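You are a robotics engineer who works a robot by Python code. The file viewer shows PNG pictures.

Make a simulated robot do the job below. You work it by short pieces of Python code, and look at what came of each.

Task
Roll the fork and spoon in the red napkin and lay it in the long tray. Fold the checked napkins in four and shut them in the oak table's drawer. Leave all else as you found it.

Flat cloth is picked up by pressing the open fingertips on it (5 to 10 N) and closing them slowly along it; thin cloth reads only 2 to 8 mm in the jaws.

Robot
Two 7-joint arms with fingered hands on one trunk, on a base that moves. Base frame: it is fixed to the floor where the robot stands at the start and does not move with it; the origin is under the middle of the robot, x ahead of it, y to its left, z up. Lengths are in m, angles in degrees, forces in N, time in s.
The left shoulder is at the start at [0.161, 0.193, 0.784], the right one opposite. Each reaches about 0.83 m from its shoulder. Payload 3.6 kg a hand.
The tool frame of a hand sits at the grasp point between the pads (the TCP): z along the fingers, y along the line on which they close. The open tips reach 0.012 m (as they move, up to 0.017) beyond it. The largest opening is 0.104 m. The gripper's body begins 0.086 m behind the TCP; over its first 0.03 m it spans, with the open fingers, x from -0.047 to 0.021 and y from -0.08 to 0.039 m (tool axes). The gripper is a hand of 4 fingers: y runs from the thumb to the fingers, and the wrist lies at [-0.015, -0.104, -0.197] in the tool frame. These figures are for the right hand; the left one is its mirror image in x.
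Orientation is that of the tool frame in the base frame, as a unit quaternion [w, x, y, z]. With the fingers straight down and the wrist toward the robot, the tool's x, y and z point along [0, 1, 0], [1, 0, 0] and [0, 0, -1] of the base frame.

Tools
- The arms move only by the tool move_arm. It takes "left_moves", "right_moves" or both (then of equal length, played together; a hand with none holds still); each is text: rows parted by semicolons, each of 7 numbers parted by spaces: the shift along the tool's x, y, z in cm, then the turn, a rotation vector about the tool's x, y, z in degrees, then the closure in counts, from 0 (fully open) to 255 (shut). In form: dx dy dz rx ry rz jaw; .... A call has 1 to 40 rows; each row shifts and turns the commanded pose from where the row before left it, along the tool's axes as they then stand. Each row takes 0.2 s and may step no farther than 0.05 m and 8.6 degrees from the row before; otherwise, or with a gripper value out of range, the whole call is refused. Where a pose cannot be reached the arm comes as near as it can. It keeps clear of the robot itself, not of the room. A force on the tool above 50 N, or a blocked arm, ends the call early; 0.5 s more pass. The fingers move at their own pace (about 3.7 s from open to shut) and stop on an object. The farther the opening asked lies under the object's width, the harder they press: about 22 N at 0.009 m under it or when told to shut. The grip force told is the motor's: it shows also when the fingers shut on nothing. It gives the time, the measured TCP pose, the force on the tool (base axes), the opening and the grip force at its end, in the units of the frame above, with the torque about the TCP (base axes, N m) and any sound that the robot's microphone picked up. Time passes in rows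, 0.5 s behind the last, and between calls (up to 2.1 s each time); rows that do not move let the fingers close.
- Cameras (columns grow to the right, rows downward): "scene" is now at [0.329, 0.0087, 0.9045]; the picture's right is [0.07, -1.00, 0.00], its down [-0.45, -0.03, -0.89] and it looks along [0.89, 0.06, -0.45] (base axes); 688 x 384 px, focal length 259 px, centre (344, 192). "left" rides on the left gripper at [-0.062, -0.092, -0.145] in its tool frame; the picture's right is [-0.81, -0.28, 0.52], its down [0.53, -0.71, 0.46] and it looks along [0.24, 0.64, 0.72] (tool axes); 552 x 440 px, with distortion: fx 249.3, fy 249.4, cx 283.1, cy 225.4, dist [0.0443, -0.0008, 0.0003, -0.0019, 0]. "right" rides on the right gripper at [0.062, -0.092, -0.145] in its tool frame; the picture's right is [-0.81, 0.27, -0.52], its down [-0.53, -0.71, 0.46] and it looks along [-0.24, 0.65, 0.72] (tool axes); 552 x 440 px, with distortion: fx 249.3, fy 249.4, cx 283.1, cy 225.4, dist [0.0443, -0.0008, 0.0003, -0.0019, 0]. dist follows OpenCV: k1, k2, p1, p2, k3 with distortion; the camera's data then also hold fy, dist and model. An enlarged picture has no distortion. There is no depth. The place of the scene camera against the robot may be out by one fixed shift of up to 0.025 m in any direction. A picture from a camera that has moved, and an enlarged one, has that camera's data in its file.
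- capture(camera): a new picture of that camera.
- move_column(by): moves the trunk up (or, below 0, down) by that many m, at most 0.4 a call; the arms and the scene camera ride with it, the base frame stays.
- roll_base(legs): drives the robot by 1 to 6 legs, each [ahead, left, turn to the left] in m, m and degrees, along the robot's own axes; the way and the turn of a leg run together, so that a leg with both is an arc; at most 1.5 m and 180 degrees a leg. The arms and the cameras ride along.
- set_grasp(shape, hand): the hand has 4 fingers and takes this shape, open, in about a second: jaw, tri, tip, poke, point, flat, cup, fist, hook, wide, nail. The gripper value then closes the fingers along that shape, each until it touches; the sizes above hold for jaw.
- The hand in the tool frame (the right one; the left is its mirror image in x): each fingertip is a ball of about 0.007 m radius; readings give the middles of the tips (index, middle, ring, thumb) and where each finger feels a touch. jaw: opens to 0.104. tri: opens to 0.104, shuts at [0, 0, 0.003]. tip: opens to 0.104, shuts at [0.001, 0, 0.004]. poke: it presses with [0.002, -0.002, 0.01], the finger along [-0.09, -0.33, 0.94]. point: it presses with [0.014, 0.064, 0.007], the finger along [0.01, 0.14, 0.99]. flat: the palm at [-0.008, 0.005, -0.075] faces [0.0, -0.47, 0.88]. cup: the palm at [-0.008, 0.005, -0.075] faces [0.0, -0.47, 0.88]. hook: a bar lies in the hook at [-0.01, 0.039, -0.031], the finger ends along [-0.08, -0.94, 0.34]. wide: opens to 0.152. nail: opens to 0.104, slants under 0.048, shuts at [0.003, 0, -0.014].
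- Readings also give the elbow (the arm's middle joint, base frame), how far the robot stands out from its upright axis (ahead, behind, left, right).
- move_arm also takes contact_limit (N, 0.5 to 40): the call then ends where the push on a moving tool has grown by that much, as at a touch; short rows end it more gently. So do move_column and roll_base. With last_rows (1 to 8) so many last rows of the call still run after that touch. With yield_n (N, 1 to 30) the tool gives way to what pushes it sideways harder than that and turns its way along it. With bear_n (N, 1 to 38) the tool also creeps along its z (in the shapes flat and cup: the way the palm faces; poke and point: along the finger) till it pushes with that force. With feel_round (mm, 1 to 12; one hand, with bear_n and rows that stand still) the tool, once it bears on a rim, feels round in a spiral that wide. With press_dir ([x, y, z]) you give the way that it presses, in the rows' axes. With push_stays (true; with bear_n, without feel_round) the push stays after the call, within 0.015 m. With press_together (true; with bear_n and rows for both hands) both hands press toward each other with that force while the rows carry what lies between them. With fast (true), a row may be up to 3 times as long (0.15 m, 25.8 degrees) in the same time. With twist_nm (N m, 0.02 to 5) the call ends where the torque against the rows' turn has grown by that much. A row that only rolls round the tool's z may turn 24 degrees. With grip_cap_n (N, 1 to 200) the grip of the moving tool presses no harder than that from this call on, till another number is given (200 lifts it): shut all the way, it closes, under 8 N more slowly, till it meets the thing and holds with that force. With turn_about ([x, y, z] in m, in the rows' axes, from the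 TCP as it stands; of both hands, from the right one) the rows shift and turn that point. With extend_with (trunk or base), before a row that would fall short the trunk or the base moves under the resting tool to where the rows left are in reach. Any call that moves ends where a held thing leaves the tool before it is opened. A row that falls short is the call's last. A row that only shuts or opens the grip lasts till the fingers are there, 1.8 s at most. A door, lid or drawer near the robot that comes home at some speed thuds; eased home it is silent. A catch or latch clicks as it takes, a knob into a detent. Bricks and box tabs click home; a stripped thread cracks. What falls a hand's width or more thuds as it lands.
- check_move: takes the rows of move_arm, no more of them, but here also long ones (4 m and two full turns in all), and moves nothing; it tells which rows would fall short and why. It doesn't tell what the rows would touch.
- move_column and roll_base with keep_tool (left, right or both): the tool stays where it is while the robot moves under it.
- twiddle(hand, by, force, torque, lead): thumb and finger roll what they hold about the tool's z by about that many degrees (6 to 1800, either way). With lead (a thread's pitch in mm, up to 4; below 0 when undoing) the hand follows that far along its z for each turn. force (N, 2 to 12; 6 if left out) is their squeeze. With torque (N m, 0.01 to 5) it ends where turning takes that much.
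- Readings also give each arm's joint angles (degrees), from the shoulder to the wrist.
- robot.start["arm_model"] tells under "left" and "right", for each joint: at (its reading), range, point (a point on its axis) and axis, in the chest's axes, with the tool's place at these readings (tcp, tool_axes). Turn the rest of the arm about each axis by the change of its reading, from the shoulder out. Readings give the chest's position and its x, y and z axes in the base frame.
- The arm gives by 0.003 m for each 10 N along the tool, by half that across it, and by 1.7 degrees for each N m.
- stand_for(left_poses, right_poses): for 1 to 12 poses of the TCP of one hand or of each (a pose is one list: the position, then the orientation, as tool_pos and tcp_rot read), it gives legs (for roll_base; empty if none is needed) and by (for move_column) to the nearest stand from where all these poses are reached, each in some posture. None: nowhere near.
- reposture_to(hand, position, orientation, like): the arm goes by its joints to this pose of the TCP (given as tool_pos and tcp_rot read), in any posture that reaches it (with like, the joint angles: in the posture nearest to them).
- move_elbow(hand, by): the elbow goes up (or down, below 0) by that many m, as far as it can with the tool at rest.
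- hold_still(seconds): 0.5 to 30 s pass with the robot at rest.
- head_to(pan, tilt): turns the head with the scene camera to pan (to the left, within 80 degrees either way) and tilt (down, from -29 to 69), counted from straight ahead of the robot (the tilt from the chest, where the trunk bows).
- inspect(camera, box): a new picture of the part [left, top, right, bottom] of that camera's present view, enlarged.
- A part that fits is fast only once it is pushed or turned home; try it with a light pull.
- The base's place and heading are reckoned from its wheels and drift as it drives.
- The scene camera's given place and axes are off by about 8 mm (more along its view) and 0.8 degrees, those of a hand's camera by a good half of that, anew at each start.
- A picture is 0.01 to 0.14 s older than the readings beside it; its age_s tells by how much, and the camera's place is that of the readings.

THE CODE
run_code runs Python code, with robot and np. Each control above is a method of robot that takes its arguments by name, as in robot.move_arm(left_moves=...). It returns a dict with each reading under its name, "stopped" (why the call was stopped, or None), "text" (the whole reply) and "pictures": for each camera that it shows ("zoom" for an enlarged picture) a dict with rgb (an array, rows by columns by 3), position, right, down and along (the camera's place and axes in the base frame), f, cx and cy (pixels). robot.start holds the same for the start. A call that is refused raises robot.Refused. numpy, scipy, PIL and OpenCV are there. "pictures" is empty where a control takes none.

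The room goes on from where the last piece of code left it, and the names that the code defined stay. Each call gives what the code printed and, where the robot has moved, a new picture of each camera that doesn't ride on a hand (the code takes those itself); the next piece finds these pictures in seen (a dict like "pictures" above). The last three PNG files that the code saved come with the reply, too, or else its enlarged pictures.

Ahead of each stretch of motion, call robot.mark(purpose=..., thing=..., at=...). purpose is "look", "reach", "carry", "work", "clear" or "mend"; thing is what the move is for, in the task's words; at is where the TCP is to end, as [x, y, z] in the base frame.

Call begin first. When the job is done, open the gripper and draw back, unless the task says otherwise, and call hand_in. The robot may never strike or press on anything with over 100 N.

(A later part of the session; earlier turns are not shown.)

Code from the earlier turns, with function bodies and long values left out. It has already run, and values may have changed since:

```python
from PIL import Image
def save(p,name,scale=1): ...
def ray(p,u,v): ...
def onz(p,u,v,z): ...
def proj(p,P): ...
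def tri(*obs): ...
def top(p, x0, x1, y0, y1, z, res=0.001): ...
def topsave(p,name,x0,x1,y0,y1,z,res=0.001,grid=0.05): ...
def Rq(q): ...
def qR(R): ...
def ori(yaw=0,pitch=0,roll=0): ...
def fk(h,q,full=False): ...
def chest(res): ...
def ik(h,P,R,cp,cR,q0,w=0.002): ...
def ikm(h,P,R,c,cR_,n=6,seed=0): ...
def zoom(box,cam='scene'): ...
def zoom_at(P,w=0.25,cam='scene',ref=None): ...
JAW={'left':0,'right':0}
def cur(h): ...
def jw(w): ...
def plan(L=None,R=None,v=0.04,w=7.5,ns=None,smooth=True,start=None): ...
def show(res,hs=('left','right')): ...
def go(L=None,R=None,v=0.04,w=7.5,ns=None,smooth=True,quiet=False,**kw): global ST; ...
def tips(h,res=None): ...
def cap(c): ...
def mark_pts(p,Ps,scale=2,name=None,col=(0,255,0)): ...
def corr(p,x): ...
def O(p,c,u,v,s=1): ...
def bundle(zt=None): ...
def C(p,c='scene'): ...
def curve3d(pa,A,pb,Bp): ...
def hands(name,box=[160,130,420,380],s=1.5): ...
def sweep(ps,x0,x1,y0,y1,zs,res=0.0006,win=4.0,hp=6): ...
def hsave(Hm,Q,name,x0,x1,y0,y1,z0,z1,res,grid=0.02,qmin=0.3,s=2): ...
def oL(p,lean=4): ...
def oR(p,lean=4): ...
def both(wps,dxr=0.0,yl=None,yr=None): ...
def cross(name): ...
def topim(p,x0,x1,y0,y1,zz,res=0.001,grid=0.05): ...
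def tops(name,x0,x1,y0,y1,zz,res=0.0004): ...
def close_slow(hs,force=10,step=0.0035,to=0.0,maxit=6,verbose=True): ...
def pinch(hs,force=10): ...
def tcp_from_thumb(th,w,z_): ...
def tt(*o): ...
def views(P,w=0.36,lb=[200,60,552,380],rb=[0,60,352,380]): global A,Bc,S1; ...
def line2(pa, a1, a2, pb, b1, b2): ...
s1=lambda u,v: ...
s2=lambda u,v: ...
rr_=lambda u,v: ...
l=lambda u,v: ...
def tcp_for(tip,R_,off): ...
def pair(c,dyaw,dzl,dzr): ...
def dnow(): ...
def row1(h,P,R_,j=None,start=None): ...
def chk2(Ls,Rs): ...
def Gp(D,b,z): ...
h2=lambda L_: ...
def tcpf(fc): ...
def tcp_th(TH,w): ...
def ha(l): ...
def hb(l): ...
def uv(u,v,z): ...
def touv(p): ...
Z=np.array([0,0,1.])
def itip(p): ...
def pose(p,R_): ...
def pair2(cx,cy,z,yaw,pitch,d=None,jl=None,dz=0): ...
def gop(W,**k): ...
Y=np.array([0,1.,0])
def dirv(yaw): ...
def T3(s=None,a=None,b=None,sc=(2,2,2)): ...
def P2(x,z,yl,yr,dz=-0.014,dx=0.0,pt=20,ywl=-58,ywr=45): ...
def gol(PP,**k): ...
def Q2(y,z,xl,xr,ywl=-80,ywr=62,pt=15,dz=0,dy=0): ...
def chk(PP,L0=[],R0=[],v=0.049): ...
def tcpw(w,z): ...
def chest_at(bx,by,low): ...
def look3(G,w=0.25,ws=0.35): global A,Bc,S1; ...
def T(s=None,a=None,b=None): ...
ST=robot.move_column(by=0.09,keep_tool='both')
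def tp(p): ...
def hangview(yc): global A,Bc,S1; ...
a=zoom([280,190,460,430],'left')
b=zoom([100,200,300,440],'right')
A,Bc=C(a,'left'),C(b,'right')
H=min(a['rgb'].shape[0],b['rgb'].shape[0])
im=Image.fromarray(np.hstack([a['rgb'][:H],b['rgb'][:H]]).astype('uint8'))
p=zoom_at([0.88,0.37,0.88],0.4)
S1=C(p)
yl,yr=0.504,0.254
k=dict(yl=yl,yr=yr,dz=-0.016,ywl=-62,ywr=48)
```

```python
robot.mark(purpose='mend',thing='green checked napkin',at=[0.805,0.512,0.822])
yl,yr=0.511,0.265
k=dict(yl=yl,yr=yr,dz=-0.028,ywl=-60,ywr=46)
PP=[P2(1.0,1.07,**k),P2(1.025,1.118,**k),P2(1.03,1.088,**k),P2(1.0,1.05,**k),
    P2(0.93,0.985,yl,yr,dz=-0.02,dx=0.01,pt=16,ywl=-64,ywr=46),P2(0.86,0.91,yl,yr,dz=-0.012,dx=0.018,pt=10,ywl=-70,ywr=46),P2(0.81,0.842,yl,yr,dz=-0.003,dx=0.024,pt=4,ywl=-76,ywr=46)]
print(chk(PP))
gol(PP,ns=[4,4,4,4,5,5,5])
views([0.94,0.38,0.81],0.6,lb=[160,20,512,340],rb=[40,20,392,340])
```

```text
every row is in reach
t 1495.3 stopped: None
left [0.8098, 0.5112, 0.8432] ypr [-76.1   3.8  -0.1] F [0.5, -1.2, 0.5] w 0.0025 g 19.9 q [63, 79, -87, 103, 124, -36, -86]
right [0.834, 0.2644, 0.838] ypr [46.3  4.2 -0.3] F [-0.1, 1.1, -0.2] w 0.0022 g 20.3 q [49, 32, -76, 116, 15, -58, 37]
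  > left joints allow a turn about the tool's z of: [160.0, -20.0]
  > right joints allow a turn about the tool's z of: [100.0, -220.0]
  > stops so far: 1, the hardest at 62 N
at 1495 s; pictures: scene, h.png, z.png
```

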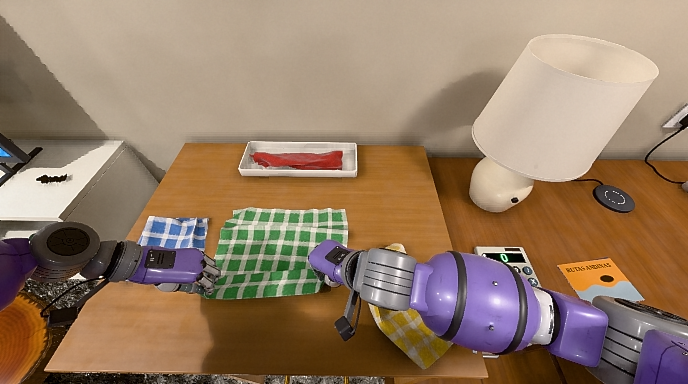

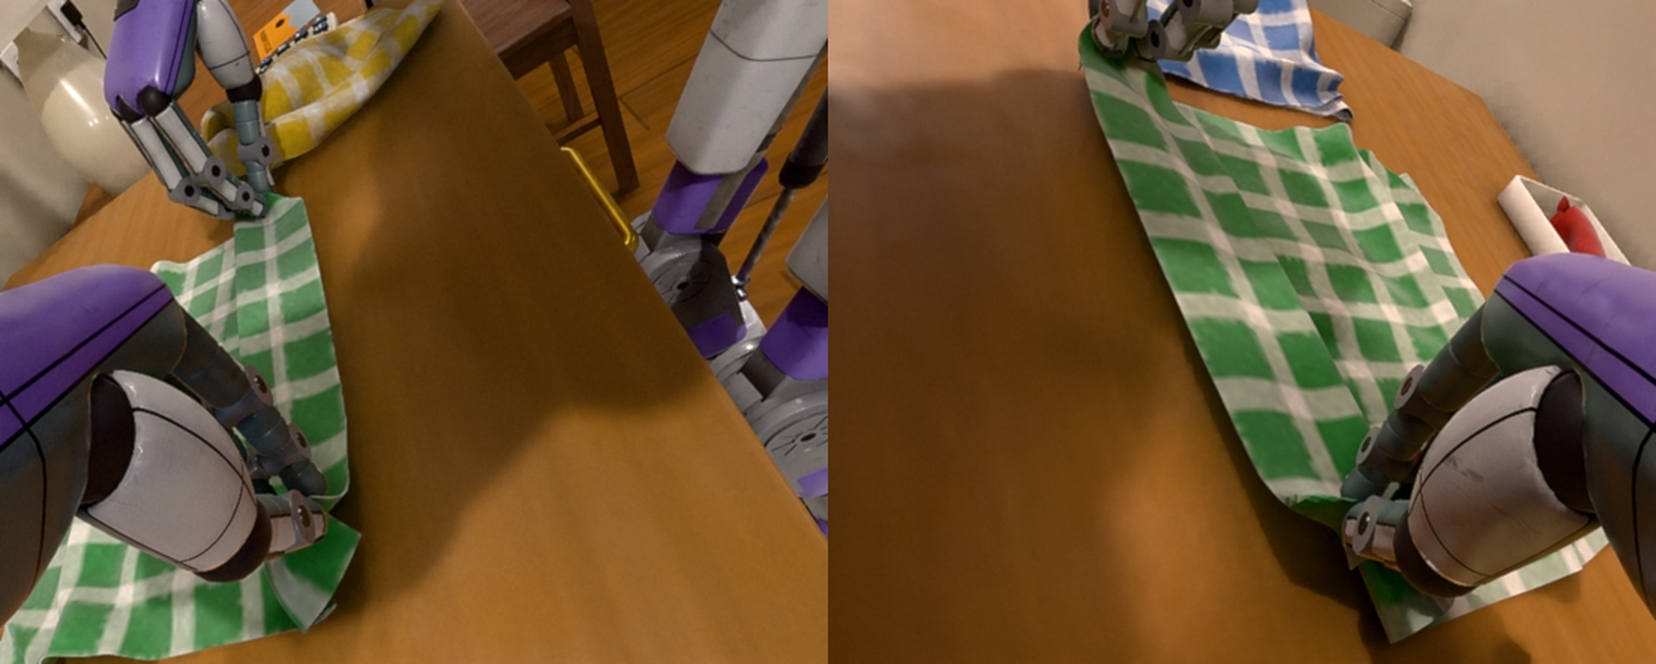

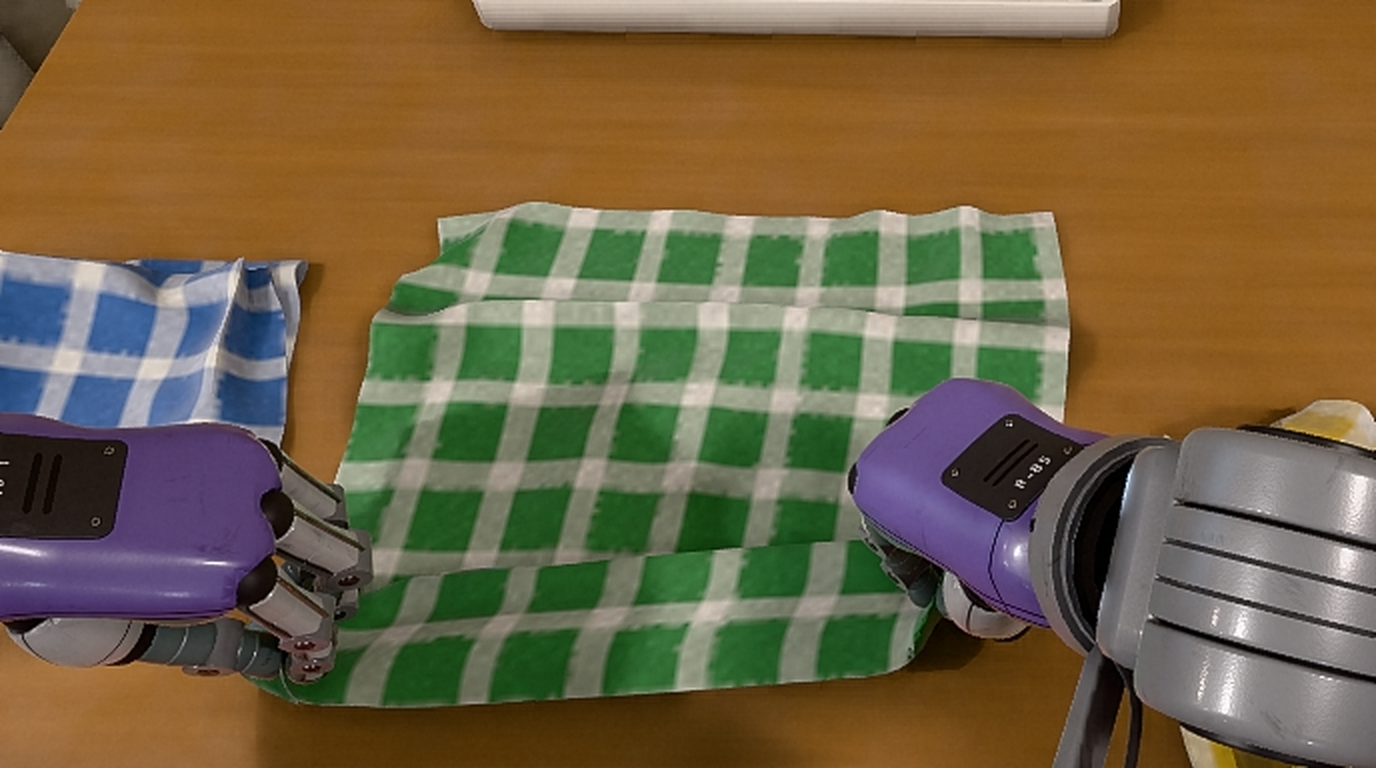

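```python
robot.mark(purpose='work',thing='green checked napkin',at=[0.765,0.51,0.82])
L=[([0.785,0.510,0.833],ori(-78,2,0),None),([0.765,0.510,0.821],ori(-78,0,0),None)]
R=[([0.805,0.267,0.832],ori(48,0,0),None),([0.783,0.267,0.821],ori(50,-2,0),None)]
m,e,n=plan(L,R,ns=[3,3]); t=robot.check_move(**m)['text']; print(t[:400])
if t.startswith('every'):
    go(L,R,ns=[3,3],quiet=True)
    pl,_=cur('left'); pr,_=cur('right')
    L=[(pl+0.008*Y+0.002*Z,None,jw(0.03)),(pl+0.01*Y+0.05*Z,None,jw(0.042)),([0.85,0.525,0.885],ori(-40,2,0),None)]
    R=[(pr-0.008*dirv(50)+0.002*Z,None,jw(0.03)),(pr-0.01*dirv(50)+0.05*Z,None,jw(0.042)),([0.86,0.24,0.885],ori(25,2,0),None)]
    m,e,n=plan(L,R,ns=[7,4,6]); t=robot.check_move(**m)['text']; print(t[:400])
    if t.startswith('every'): go(L,R,ns=[7,4,6])
views([0.90,0.38,0.81],0.6,lb=[200,40,552,360],rb=[0,40,352,360])
```

```text
every row is in reach
left fingertips at the last pose, as now bent (base frame): [[0.761, 0.5, 0.817], [0.778, 0.505, 0.818], [0.793, 0.512, 0.821], [0.763, 0.513, 0.82]]
right fingertips at the last pose, as now bent (base frame): [[0.784, 0.277, 0.818], [0.797, 0.266, 0.819], [0.807, 0.251, 0.822], [0.782, 0.265, 0.821]]
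every row is in reach
left fingertips at the last pose, as now bent (base frame): [[0.853, 0.514, 0.881], [0.864, 0.529, 0.882], [0.871, 0.544, 0.885], [0.847, 0.526, 0.884]]
right fingertips at the last pose, as now bent (base frame): [[0.866, 0.25, 0.881], [0.871, 0.234, 0.882], [0.874, 0.216, 0.885], [0.857, 0.239, 0.884]]
t 1502.1 stopped: None
left [0.8499, 0.5252, 0.8856] ypr [-40.2   1.6   0.1] F [0.5, 0.6, 0.5] w 0.0417 g 0.2 q [63, 85, -83, 115, 78, -21, -12]
right [0.8593, 0.2397, 0.8854] ypr [24.8  2.  -0.2] F [0.1, -0.8, -0.2] w 0.0393 g 0.1 q [48, 28, -68, 122, 10, -80, 52]
  > left joints allow a turn about the tool's z of: [0.0, 0.0]
  > right joints allow a turn about the tool's z of: [70.0, -240.0]
  > stops so far: 1, the hardest at 62 N
at 1502 s; pictures: scene, h.png, z.png
```

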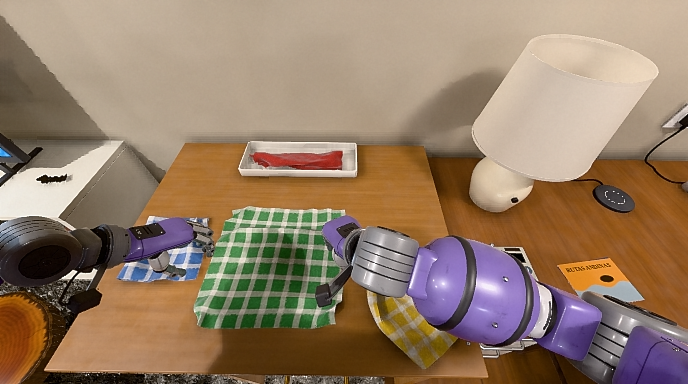

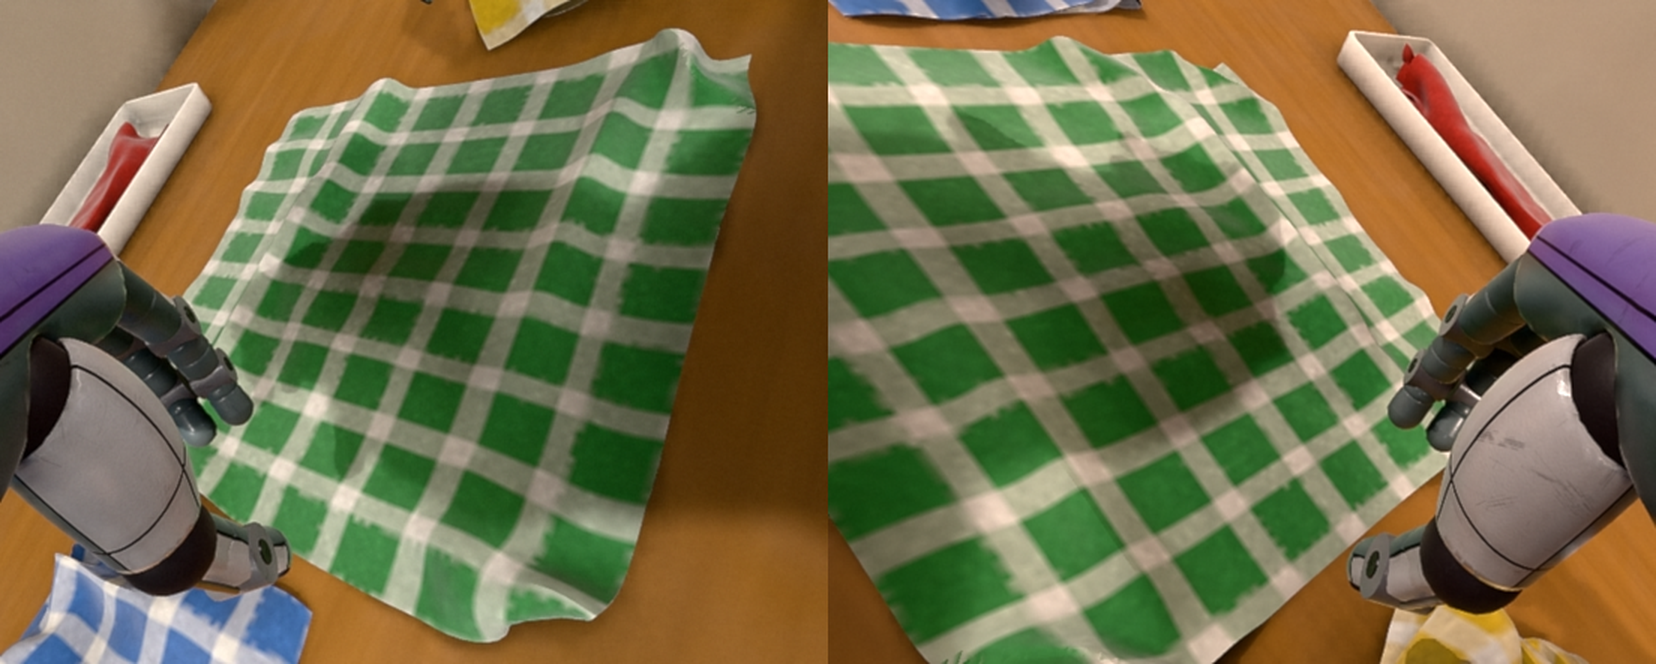

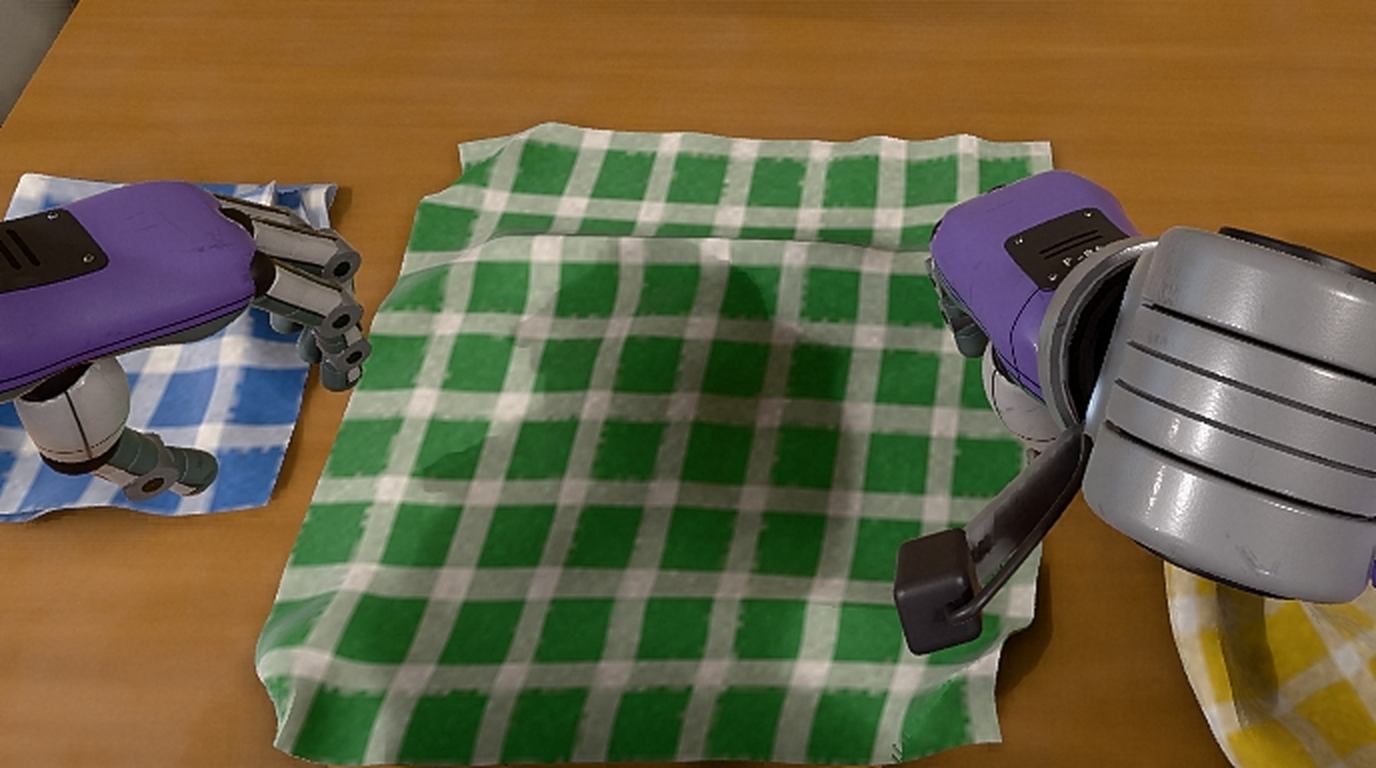

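```python
for nm,q in dict(ml=(352,393),m4l=(340,420),mc=(700,395),m4c=(700,424),nearc=(620,762),farc=(720,135),nl=(275,745),nr=(1000,742),fl=(460,145),fr=(1052,142),s3l=(320,475)).items(): print(nm,np.round(onz(S1,q[0]/2,q[1]/2,0.803),4))
for q in [(1215,660),(1300,580),(1370,520),(1440,462)]: print('redge',np.round(onz(Bc,(q[0]-828)/1.5,q[1]/1.5,0.803),4))
for q in [(520,72),(575,65),(465,82),(415,90)]: print('redgeA',np.round(onz(A,q[0]/1.5,q[1]/1.5,0.803),4))
for ywl in (0,-10,-20):
    L=[([0.875,0.515,0.86],ori(-20 if ywl>-20 else -30,1,0),None),([0.89,0.512,0.8165],ori(ywl,1,0),None)]
    R=[([0.88,0.25,0.86],ori(12,1,0),None),([0.89,0.25,0.8165],ori(0,1,0),None)]
    m,e,n=plan(L,R); print(ywl,robot.check_move(**m)['text'].split('\nleft fingertips')[0][:400])
```

```text
ml [0.897  0.5387 0.803 ]
m4l [0.8842 0.5398 0.803 ]
mc [0.8966 0.3829 0.803 ]
m4c [0.8829 0.3806 0.803 ]
nearc [0.7481 0.3885 0.803 ]
farc [1.04   0.3962 0.803 ]
nl [0.7535 0.5208 0.803 ]
nr [0.7555 0.2452 0.803 ]
fl [1.0331 0.5282 0.803 ]
fr [1.0363 0.2254 0.803 ]
s3l [0.8591 0.54   0.803 ]
redge [0.8049 0.2314 0.803 ]
redge [0.8479 0.2309 0.803 ]
redge [0.893  0.2284 0.803 ]
redge [0.9523 0.2241 0.803 ]
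redgeA [0.8609 0.2291 0.803 ]
redgeA [0.831  0.2323 0.803 ]
redgeA [0.8944 0.2284 0.803 ]
redgeA [0.9296 0.2265 0.803 ]
0 every row is in reach
-10 every row is in reach
-20 every row is in reach
at 1502 s; pictures: scene
```

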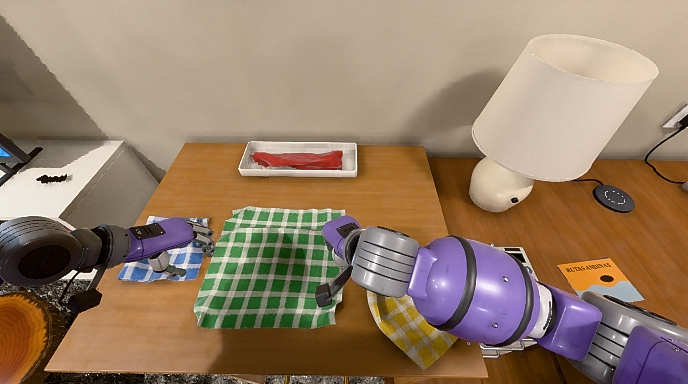

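```python
robot.mark(purpose='reach',thing='green checked napkin',at=[0.899,0.516,0.8165])
L=[([0.885,0.518,0.865],ori(-18,1.5,0),jw(0.043)),([0.899,0.516,0.835],ori(-4,1.5,0),None),([0.899,0.516,0.8165],None,None)]
R=[([0.885,0.248,0.865],ori(12,1.5,0),jw(0.043)),([0.899,0.251,0.835],ori(2,1.5,0),None),([0.899,0.251,0.8165],None,None)]
def H2(x,z,pt,yl=0.516,yr=0.251): return ([x,yl,z],ori(-6,pt,0),None),([x,yr,z],ori(4,pt,0),None)
print(chk([H2(0.93,0.90,8),H2(1.02,0.995,15),H2(1.02,0.96,15),H2(0.95,0.90,10),H2(0.85,0.822,0)],L,R))
go(L,R,ns=[5,4,3])
views([0.90,0.38,0.81],0.6,lb=[200,100,552,420],rb=[0,100,352,420]); print(tips('left'),tips('right'))
```

```text
every row is in reach
t 1505.0 stopped: None
left [0.8995, 0.5155, 0.8162] ypr [-4.   1.8 -0.4] F [0.4, 0.3, 0.5] w 0.0426 g 0.1 q [51, 70, -76, 110, 15, -38, 70]
right [0.8992, 0.2516, 0.8164] ypr [2.2 1.7 0. ] F [-0.2, -0.7, -0.1] w 0.0405 g 0.1 q [44, 17, -68, 102, -4, -81, 68]
  > left joints allow a turn about the tool's z of: [20.0, -140.0]
  > right joints allow a turn about the tool's z of: [80.0, -230.0]
  > stops so far: 1, the hardest at 62 N
[[0.9289 0.5071 0.8139]
 [0.9282 0.524  0.8129]
 [0.9301 0.542  0.8167]
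 [0.8699 0.5178 0.8129]] [[0.927  0.2588 0.8133]
 [0.9275 0.2407 0.8137]
 [0.9296 0.225  0.817 ]
 [0.8701 0.2505 0.8126]]
at 1505 s; pictures: scene, h.png, z.png
```

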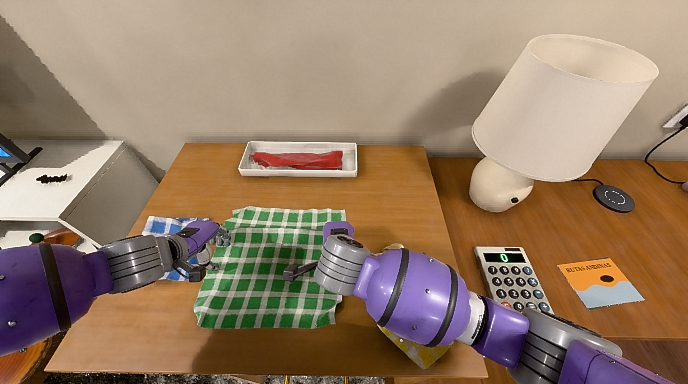

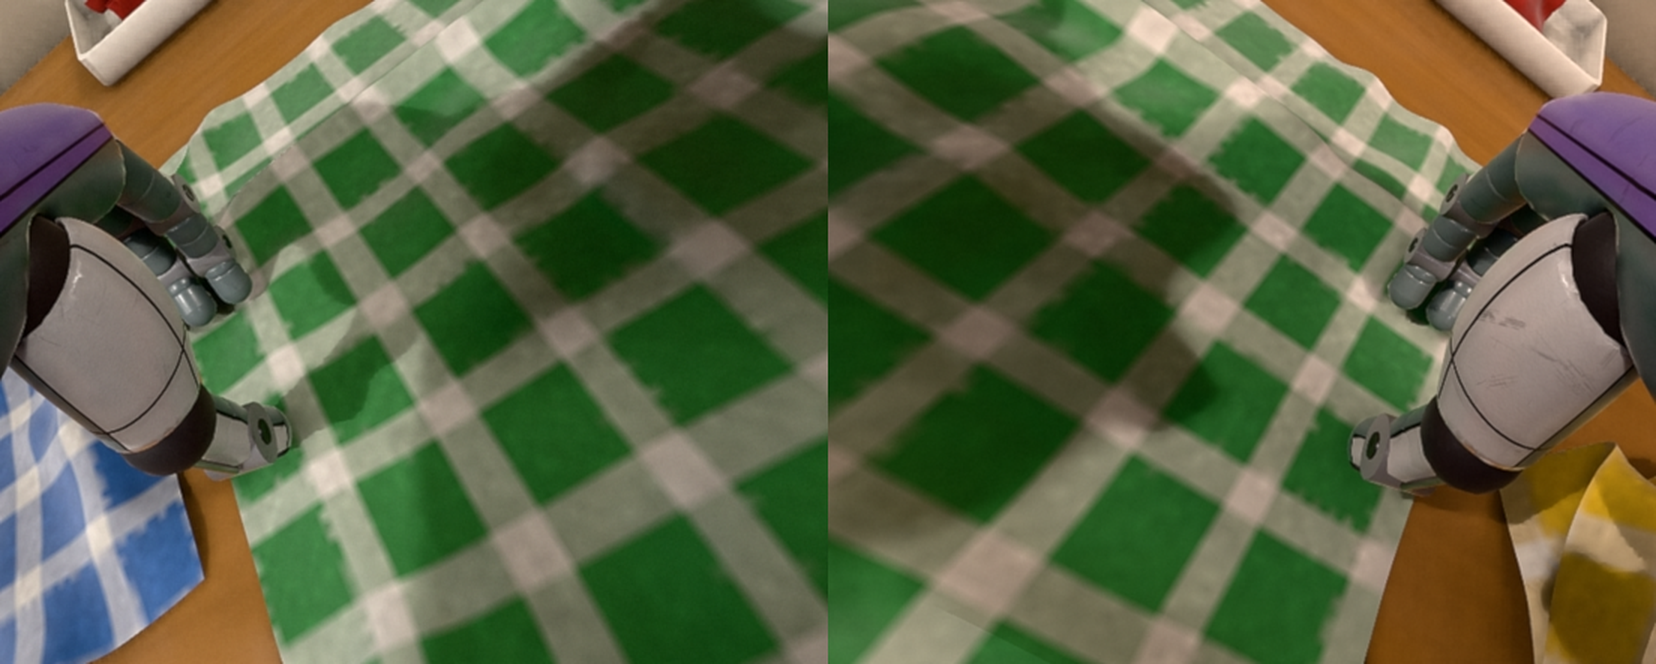

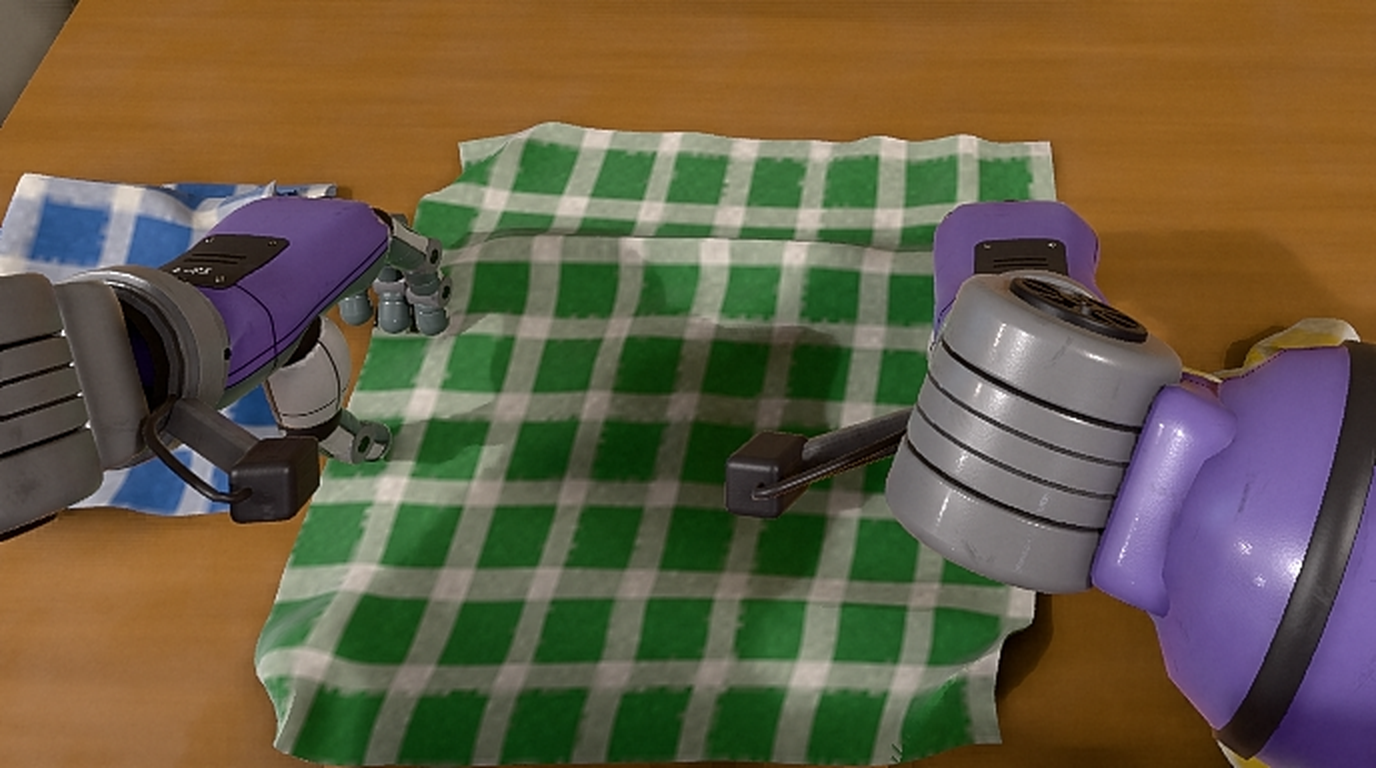

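```python
pinch(['left','right'],8)
pl,_=cur('left'); pr,_=cur('right')
robot.mark(purpose='work',thing='green checked napkin',at=[0.9,0.515,0.85])
go([(pl+Z*0.011,None)],[(pr+Z*0.011,None)],ns=[4],grip_cap_n=20,quiet=True)
go([(pl+Z*0.04-0.001*Y,None)],[(pr+Z*0.04+0.001*Y,None)],ns=[3])
views([0.90,0.38,0.81],0.6,lb=[200,100,552,420],rb=[0,100,352,420]); print(ST['left_fingertips'],ST['right_fingertips'])
```

```text
t 1512.5 stopped: None
left [0.9002, 0.5159, 0.8111] ypr [-4.   2.1 -0.6] F [0.3, 0.8, 8.7] w 0.0062 g 21.9 q [50, 69, -75, 108, 14, -37, 71]
right [0.9, 0.2537, 0.811] ypr [2.3 2.1 0.4] F [-0.8, 1.0, 9.6] w 0.0048 g 21.5 q [43, 16, -68, 101, -5, -80, 68]
  > left_mean force: [0.33, 0.54, 7.95]
  > right_mean force: [-0.08, 1.1, 7.41]
  > left joints allow a turn about the tool's z of: [20.0, -140.0]
  > right joints allow a turn about the tool's z of: [90.0, -220.0]
  > stops so far: 1, the hardest at 62 N
[[-0.0078, 0.0084, 0.0029], [0.0101, 0.0071, 0.0014], [0.028, 0.0056, 0.0003], [-0.002, -0.0026, 0.0]]
[[0.0053, 0.0073, 0.0031], [-0.0107, 0.0077, 0.0036], [-0.028, 0.0043, 0.001], [-0.0012, 0.003, -0.0024]]
t 1516.3 stopped: stopped in row 3 (right hand): the held thing left the tool; the commanded pose is now the measured one
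left [0.9004, 0.5151, 0.8506] ypr [-4.   1.8 -0.4] F [0.3, 0.3, 0.3] w 0.0032 g 20.4 q [53, 73, -74, 115, 21, -41, 67]
right [0.9004, 0.2557, 0.8506] ypr [2.2 1.7 0. ] F [-0.1, -0.6, -0.1] w 0.0004 g 19.2 q [45, 16, -66, 106, -2, -87, 65]
  > left joints allow a turn about the tool's z of: [20.0, -130.0]
  > right joints allow a turn about the tool's z of: [70.0, -230.0]
  > stops so far: 1, the hardest at 62 N
  > stopped in row 3 (right hand): the held thing left the tool; the commanded pose is now the measured one
[[-0.0042, 0.0097, 0.0035], [0.0109, 0.0071, 0.002], [0.0286, 0.0043, 0.0003], [0.0003, -0.0034, 0.0013]] [[0.009, 0.0017, 0.0029], [-0.0106, 0.0059, 0.0016], [-0.0274, 0.0033, 0.0], [-0.0004, 0.0051, -0.0015]]
at 1516 s; pictures: scene, h.png, z.png
```

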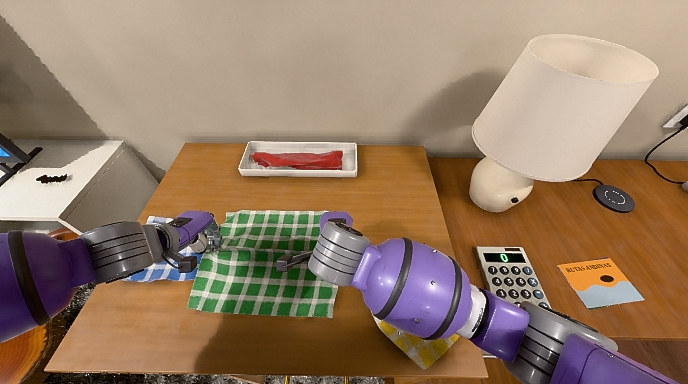

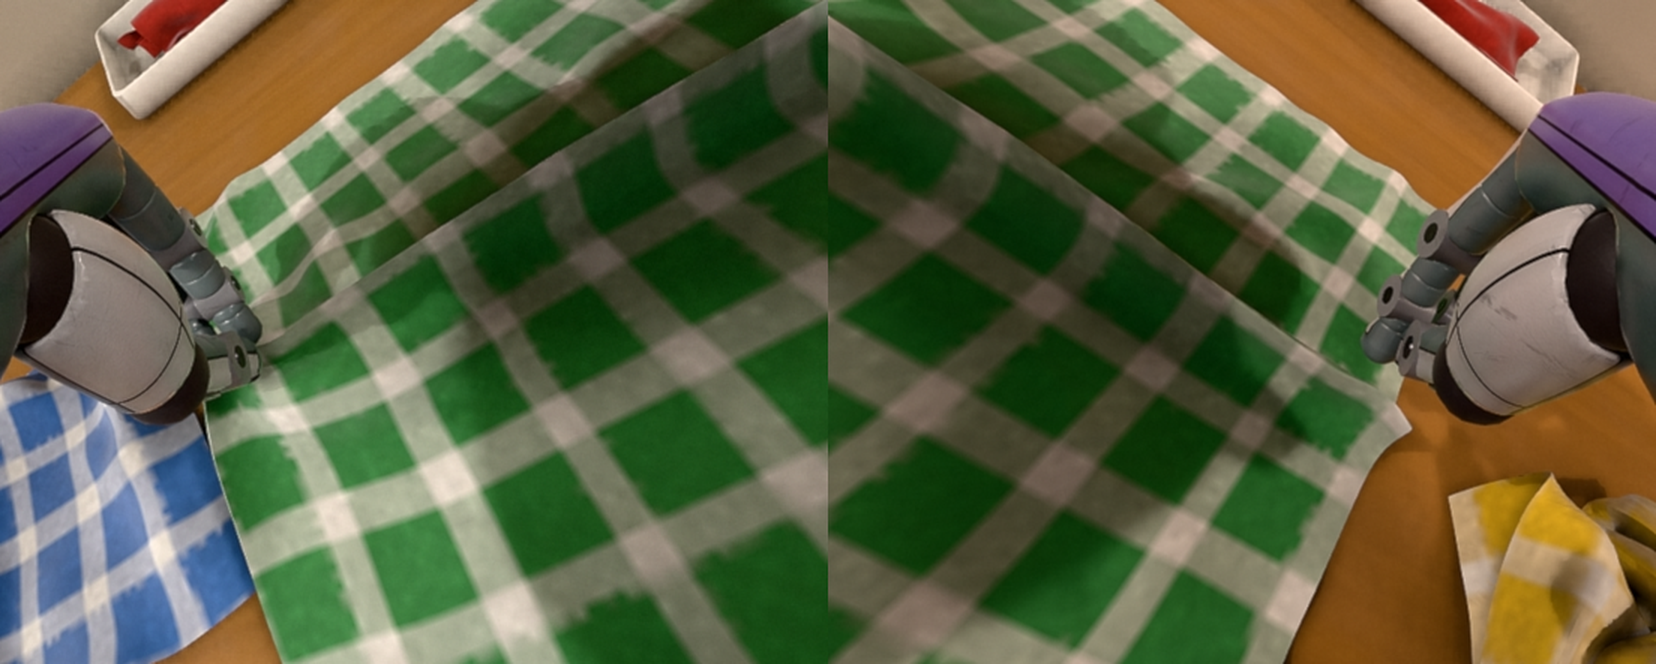

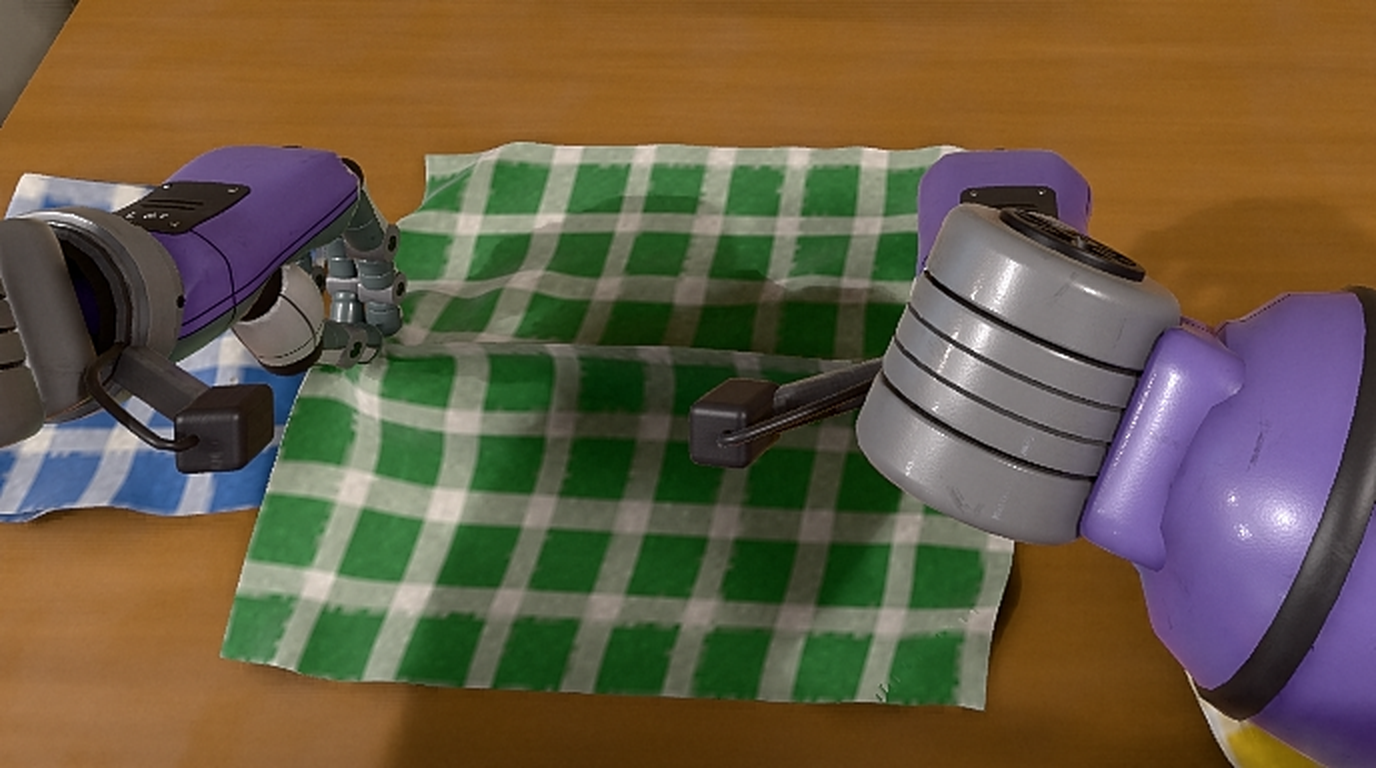

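```python
o,d=ray(Bc,(1410-828)/1.5,430/1.5)
for z in (0.815,0.825,0.835): print(np.round(o+d*(z-o[2])/d[2],4))
print('crest',curve3d(S1,[(u/2,v/2) for u,v in [(880,363),(800,356),(700,351)]],Bc,[((u-828)/1.5,v/1.5) for u,v in [(1400,405),(1290,338),(1100,210),(900,75),(830,30)]]))
print('edge',[np.round(onz(Bc,(u-828)/1.5,v/1.5,0.803),4).tolist() for u,v in [(1365,485),(1320,580)]])
```

```text
[0.8982 0.2296 0.815 ]
[0.8928 0.2342 0.825 ]
[0.8874 0.2387 0.835 ]
crest [(array([0.9065, 0.3021, 0.8153]), [0.0001, 0.0001]), (array([0.9165, 0.3407, 0.802 ]), [0.0, 0.0]), (array([0.9163, 0.3854, 0.807 ]), [0.0, 0.0])]
edge [[0.8763, 0.2349, 0.803], [0.8427, 0.2389, 0.803]]
at 1516 s; pictures: none, as the robot has not moved
```

```python
JAW['left']=255; JAW['right']=255
robot.mark(purpose='mend',thing='green checked napkin',at=[0.897,0.254,0.8165])
pl,_=cur('left')
L=[(pl,None,None),(pl-0.003*Y-0.015*Z,None,None)]
R=[([0.897,0.254,0.849],ori(0,-0.5,0),jw(0.040)),([0.897,0.254,0.8165],None,None)]
go(L,R,ns=[9,4],quiet=True)
pinch(['right'],6)
views([0.90,0.38,0.81],0.6,lb=[200,100,552,420],rb=[100,160,352,390])
```

```text
t 1527.4 stopped: None
right [0.8978, 0.2556, 0.8112] ypr [0.3 0.2 0.4] F [-0.6, 0.1, 6.1] w 0.0048 g 21.8 q [42, 15, -65, 100, -5, -82, 67]
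  > left_mean force: [0.38, 0.07, 0.46]
  > right_mean force: [0.04, -0.24, 4.65]
  > right_touch: [[0.008, 0.0091, 0.0103], -, -, -]
  > right joints allow a turn about the tool's z of: [80.0, -220.0]
  > stops so far: 1, the hardest at 62 N
[[0.0054, 0.0081, 0.0023], [-0.012, 0.007, 0.0014], [-0.028, 0.0047, 0.001], [0.0006, -0.0053, 0.0016]]
at 1527 s; pictures: scene, h.png, z.png
```

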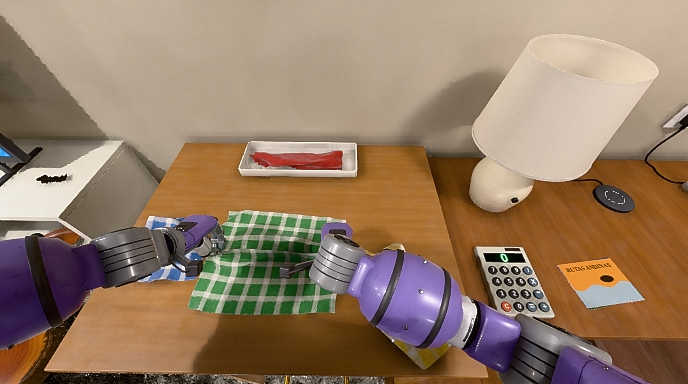

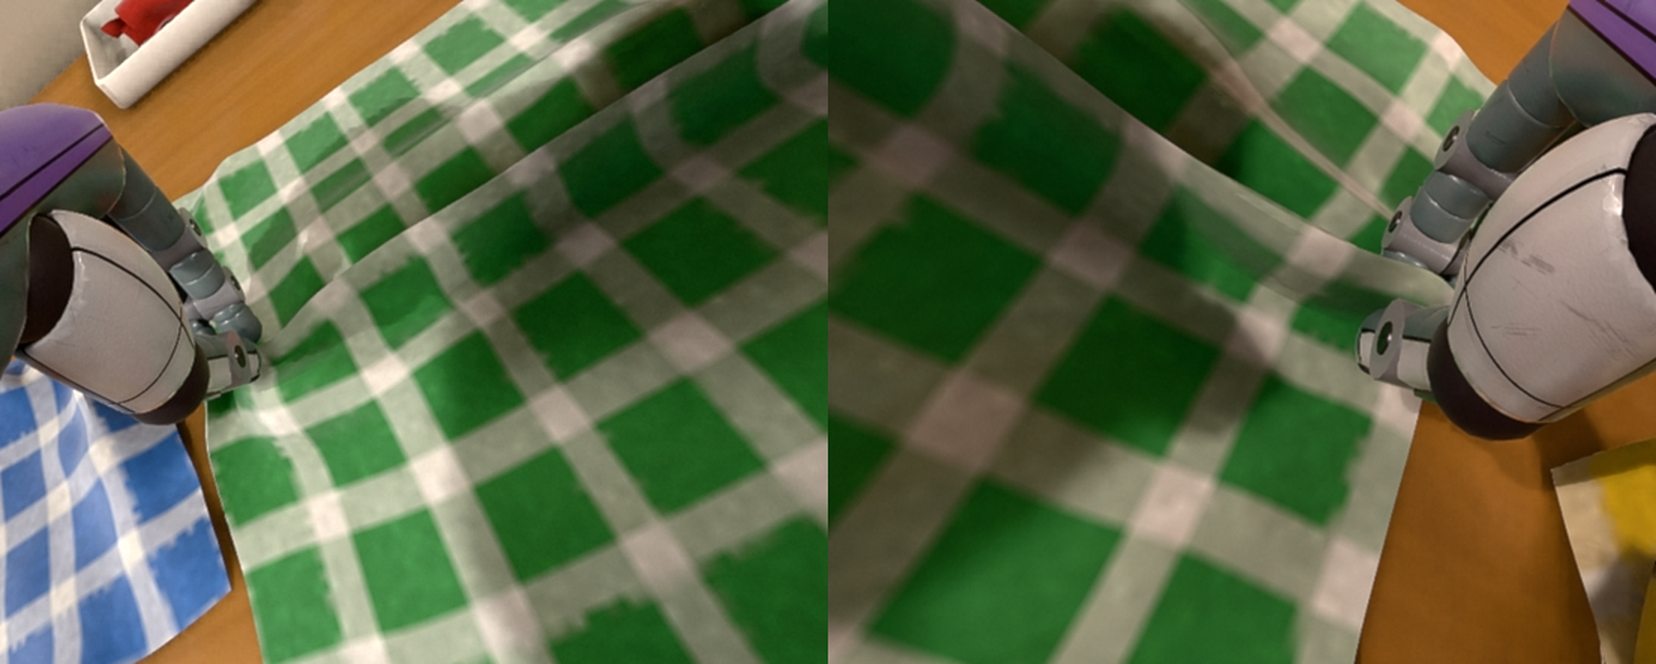

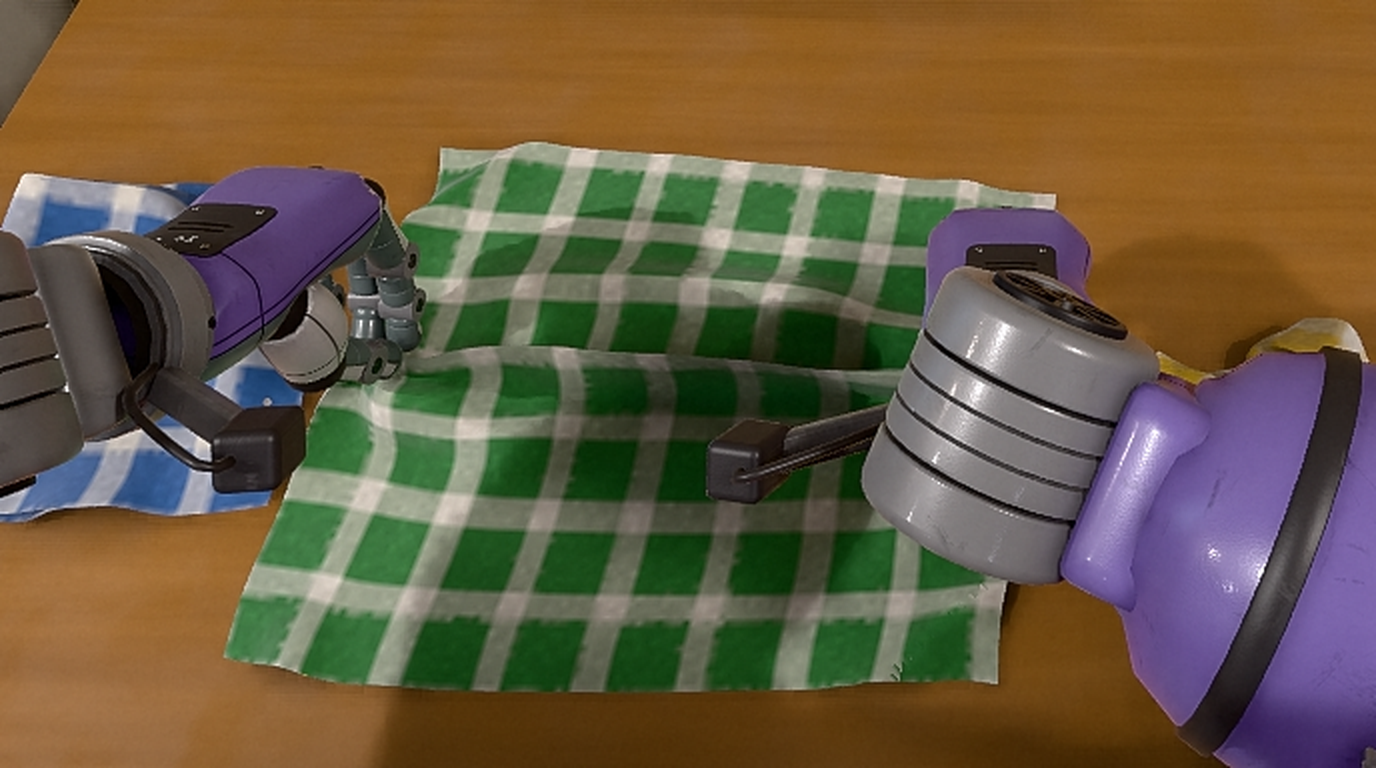

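```python
robot.mark(purpose='work',thing='green checked napkin',at=[1.01,0.512,0.995])
pr,_=cur('right')
go(None,[(pr+Z*0.012,None)],ns=[4],grip_cap_n=20,quiet=True)
kk=dict(yl=0.5135,yr=0.254)
gol([H2(0.905,0.87,3,**kk),H2(0.93,0.94,8,**kk),H2(1.01,0.998,12,**kk)],ns=[4,4,6])
views([0.99,0.38,0.9],0.55,lb=[200,100,552,440],rb=[0,100,352,440])
```

```text
t 1531.9 stopped: None
left [1.01, 0.5135, 0.9984] ypr [-6.1 12.2  0.2] F [0.3, 0.4, 0.4] w 0.0029 g 20.2 q [69, 71, -64, 112, 40, -47, 48]
right [1.0106, 0.2547, 0.9979] ypr [ 3.9 11.9 -0.2] F [0.4, -0.6, 0.1] w 0.0034 g 20.3 q [61, 12, -55, 105, 4, -90, 54]
  > left joints allow a turn about the tool's z of: [190.0, -140.0]
  > right joints allow a turn about the tool's z of: [60.0, -180.0]
  > stops so far: 1, the hardest at 62 N
at 1533 s; pictures: scene, h.png, z.png
```

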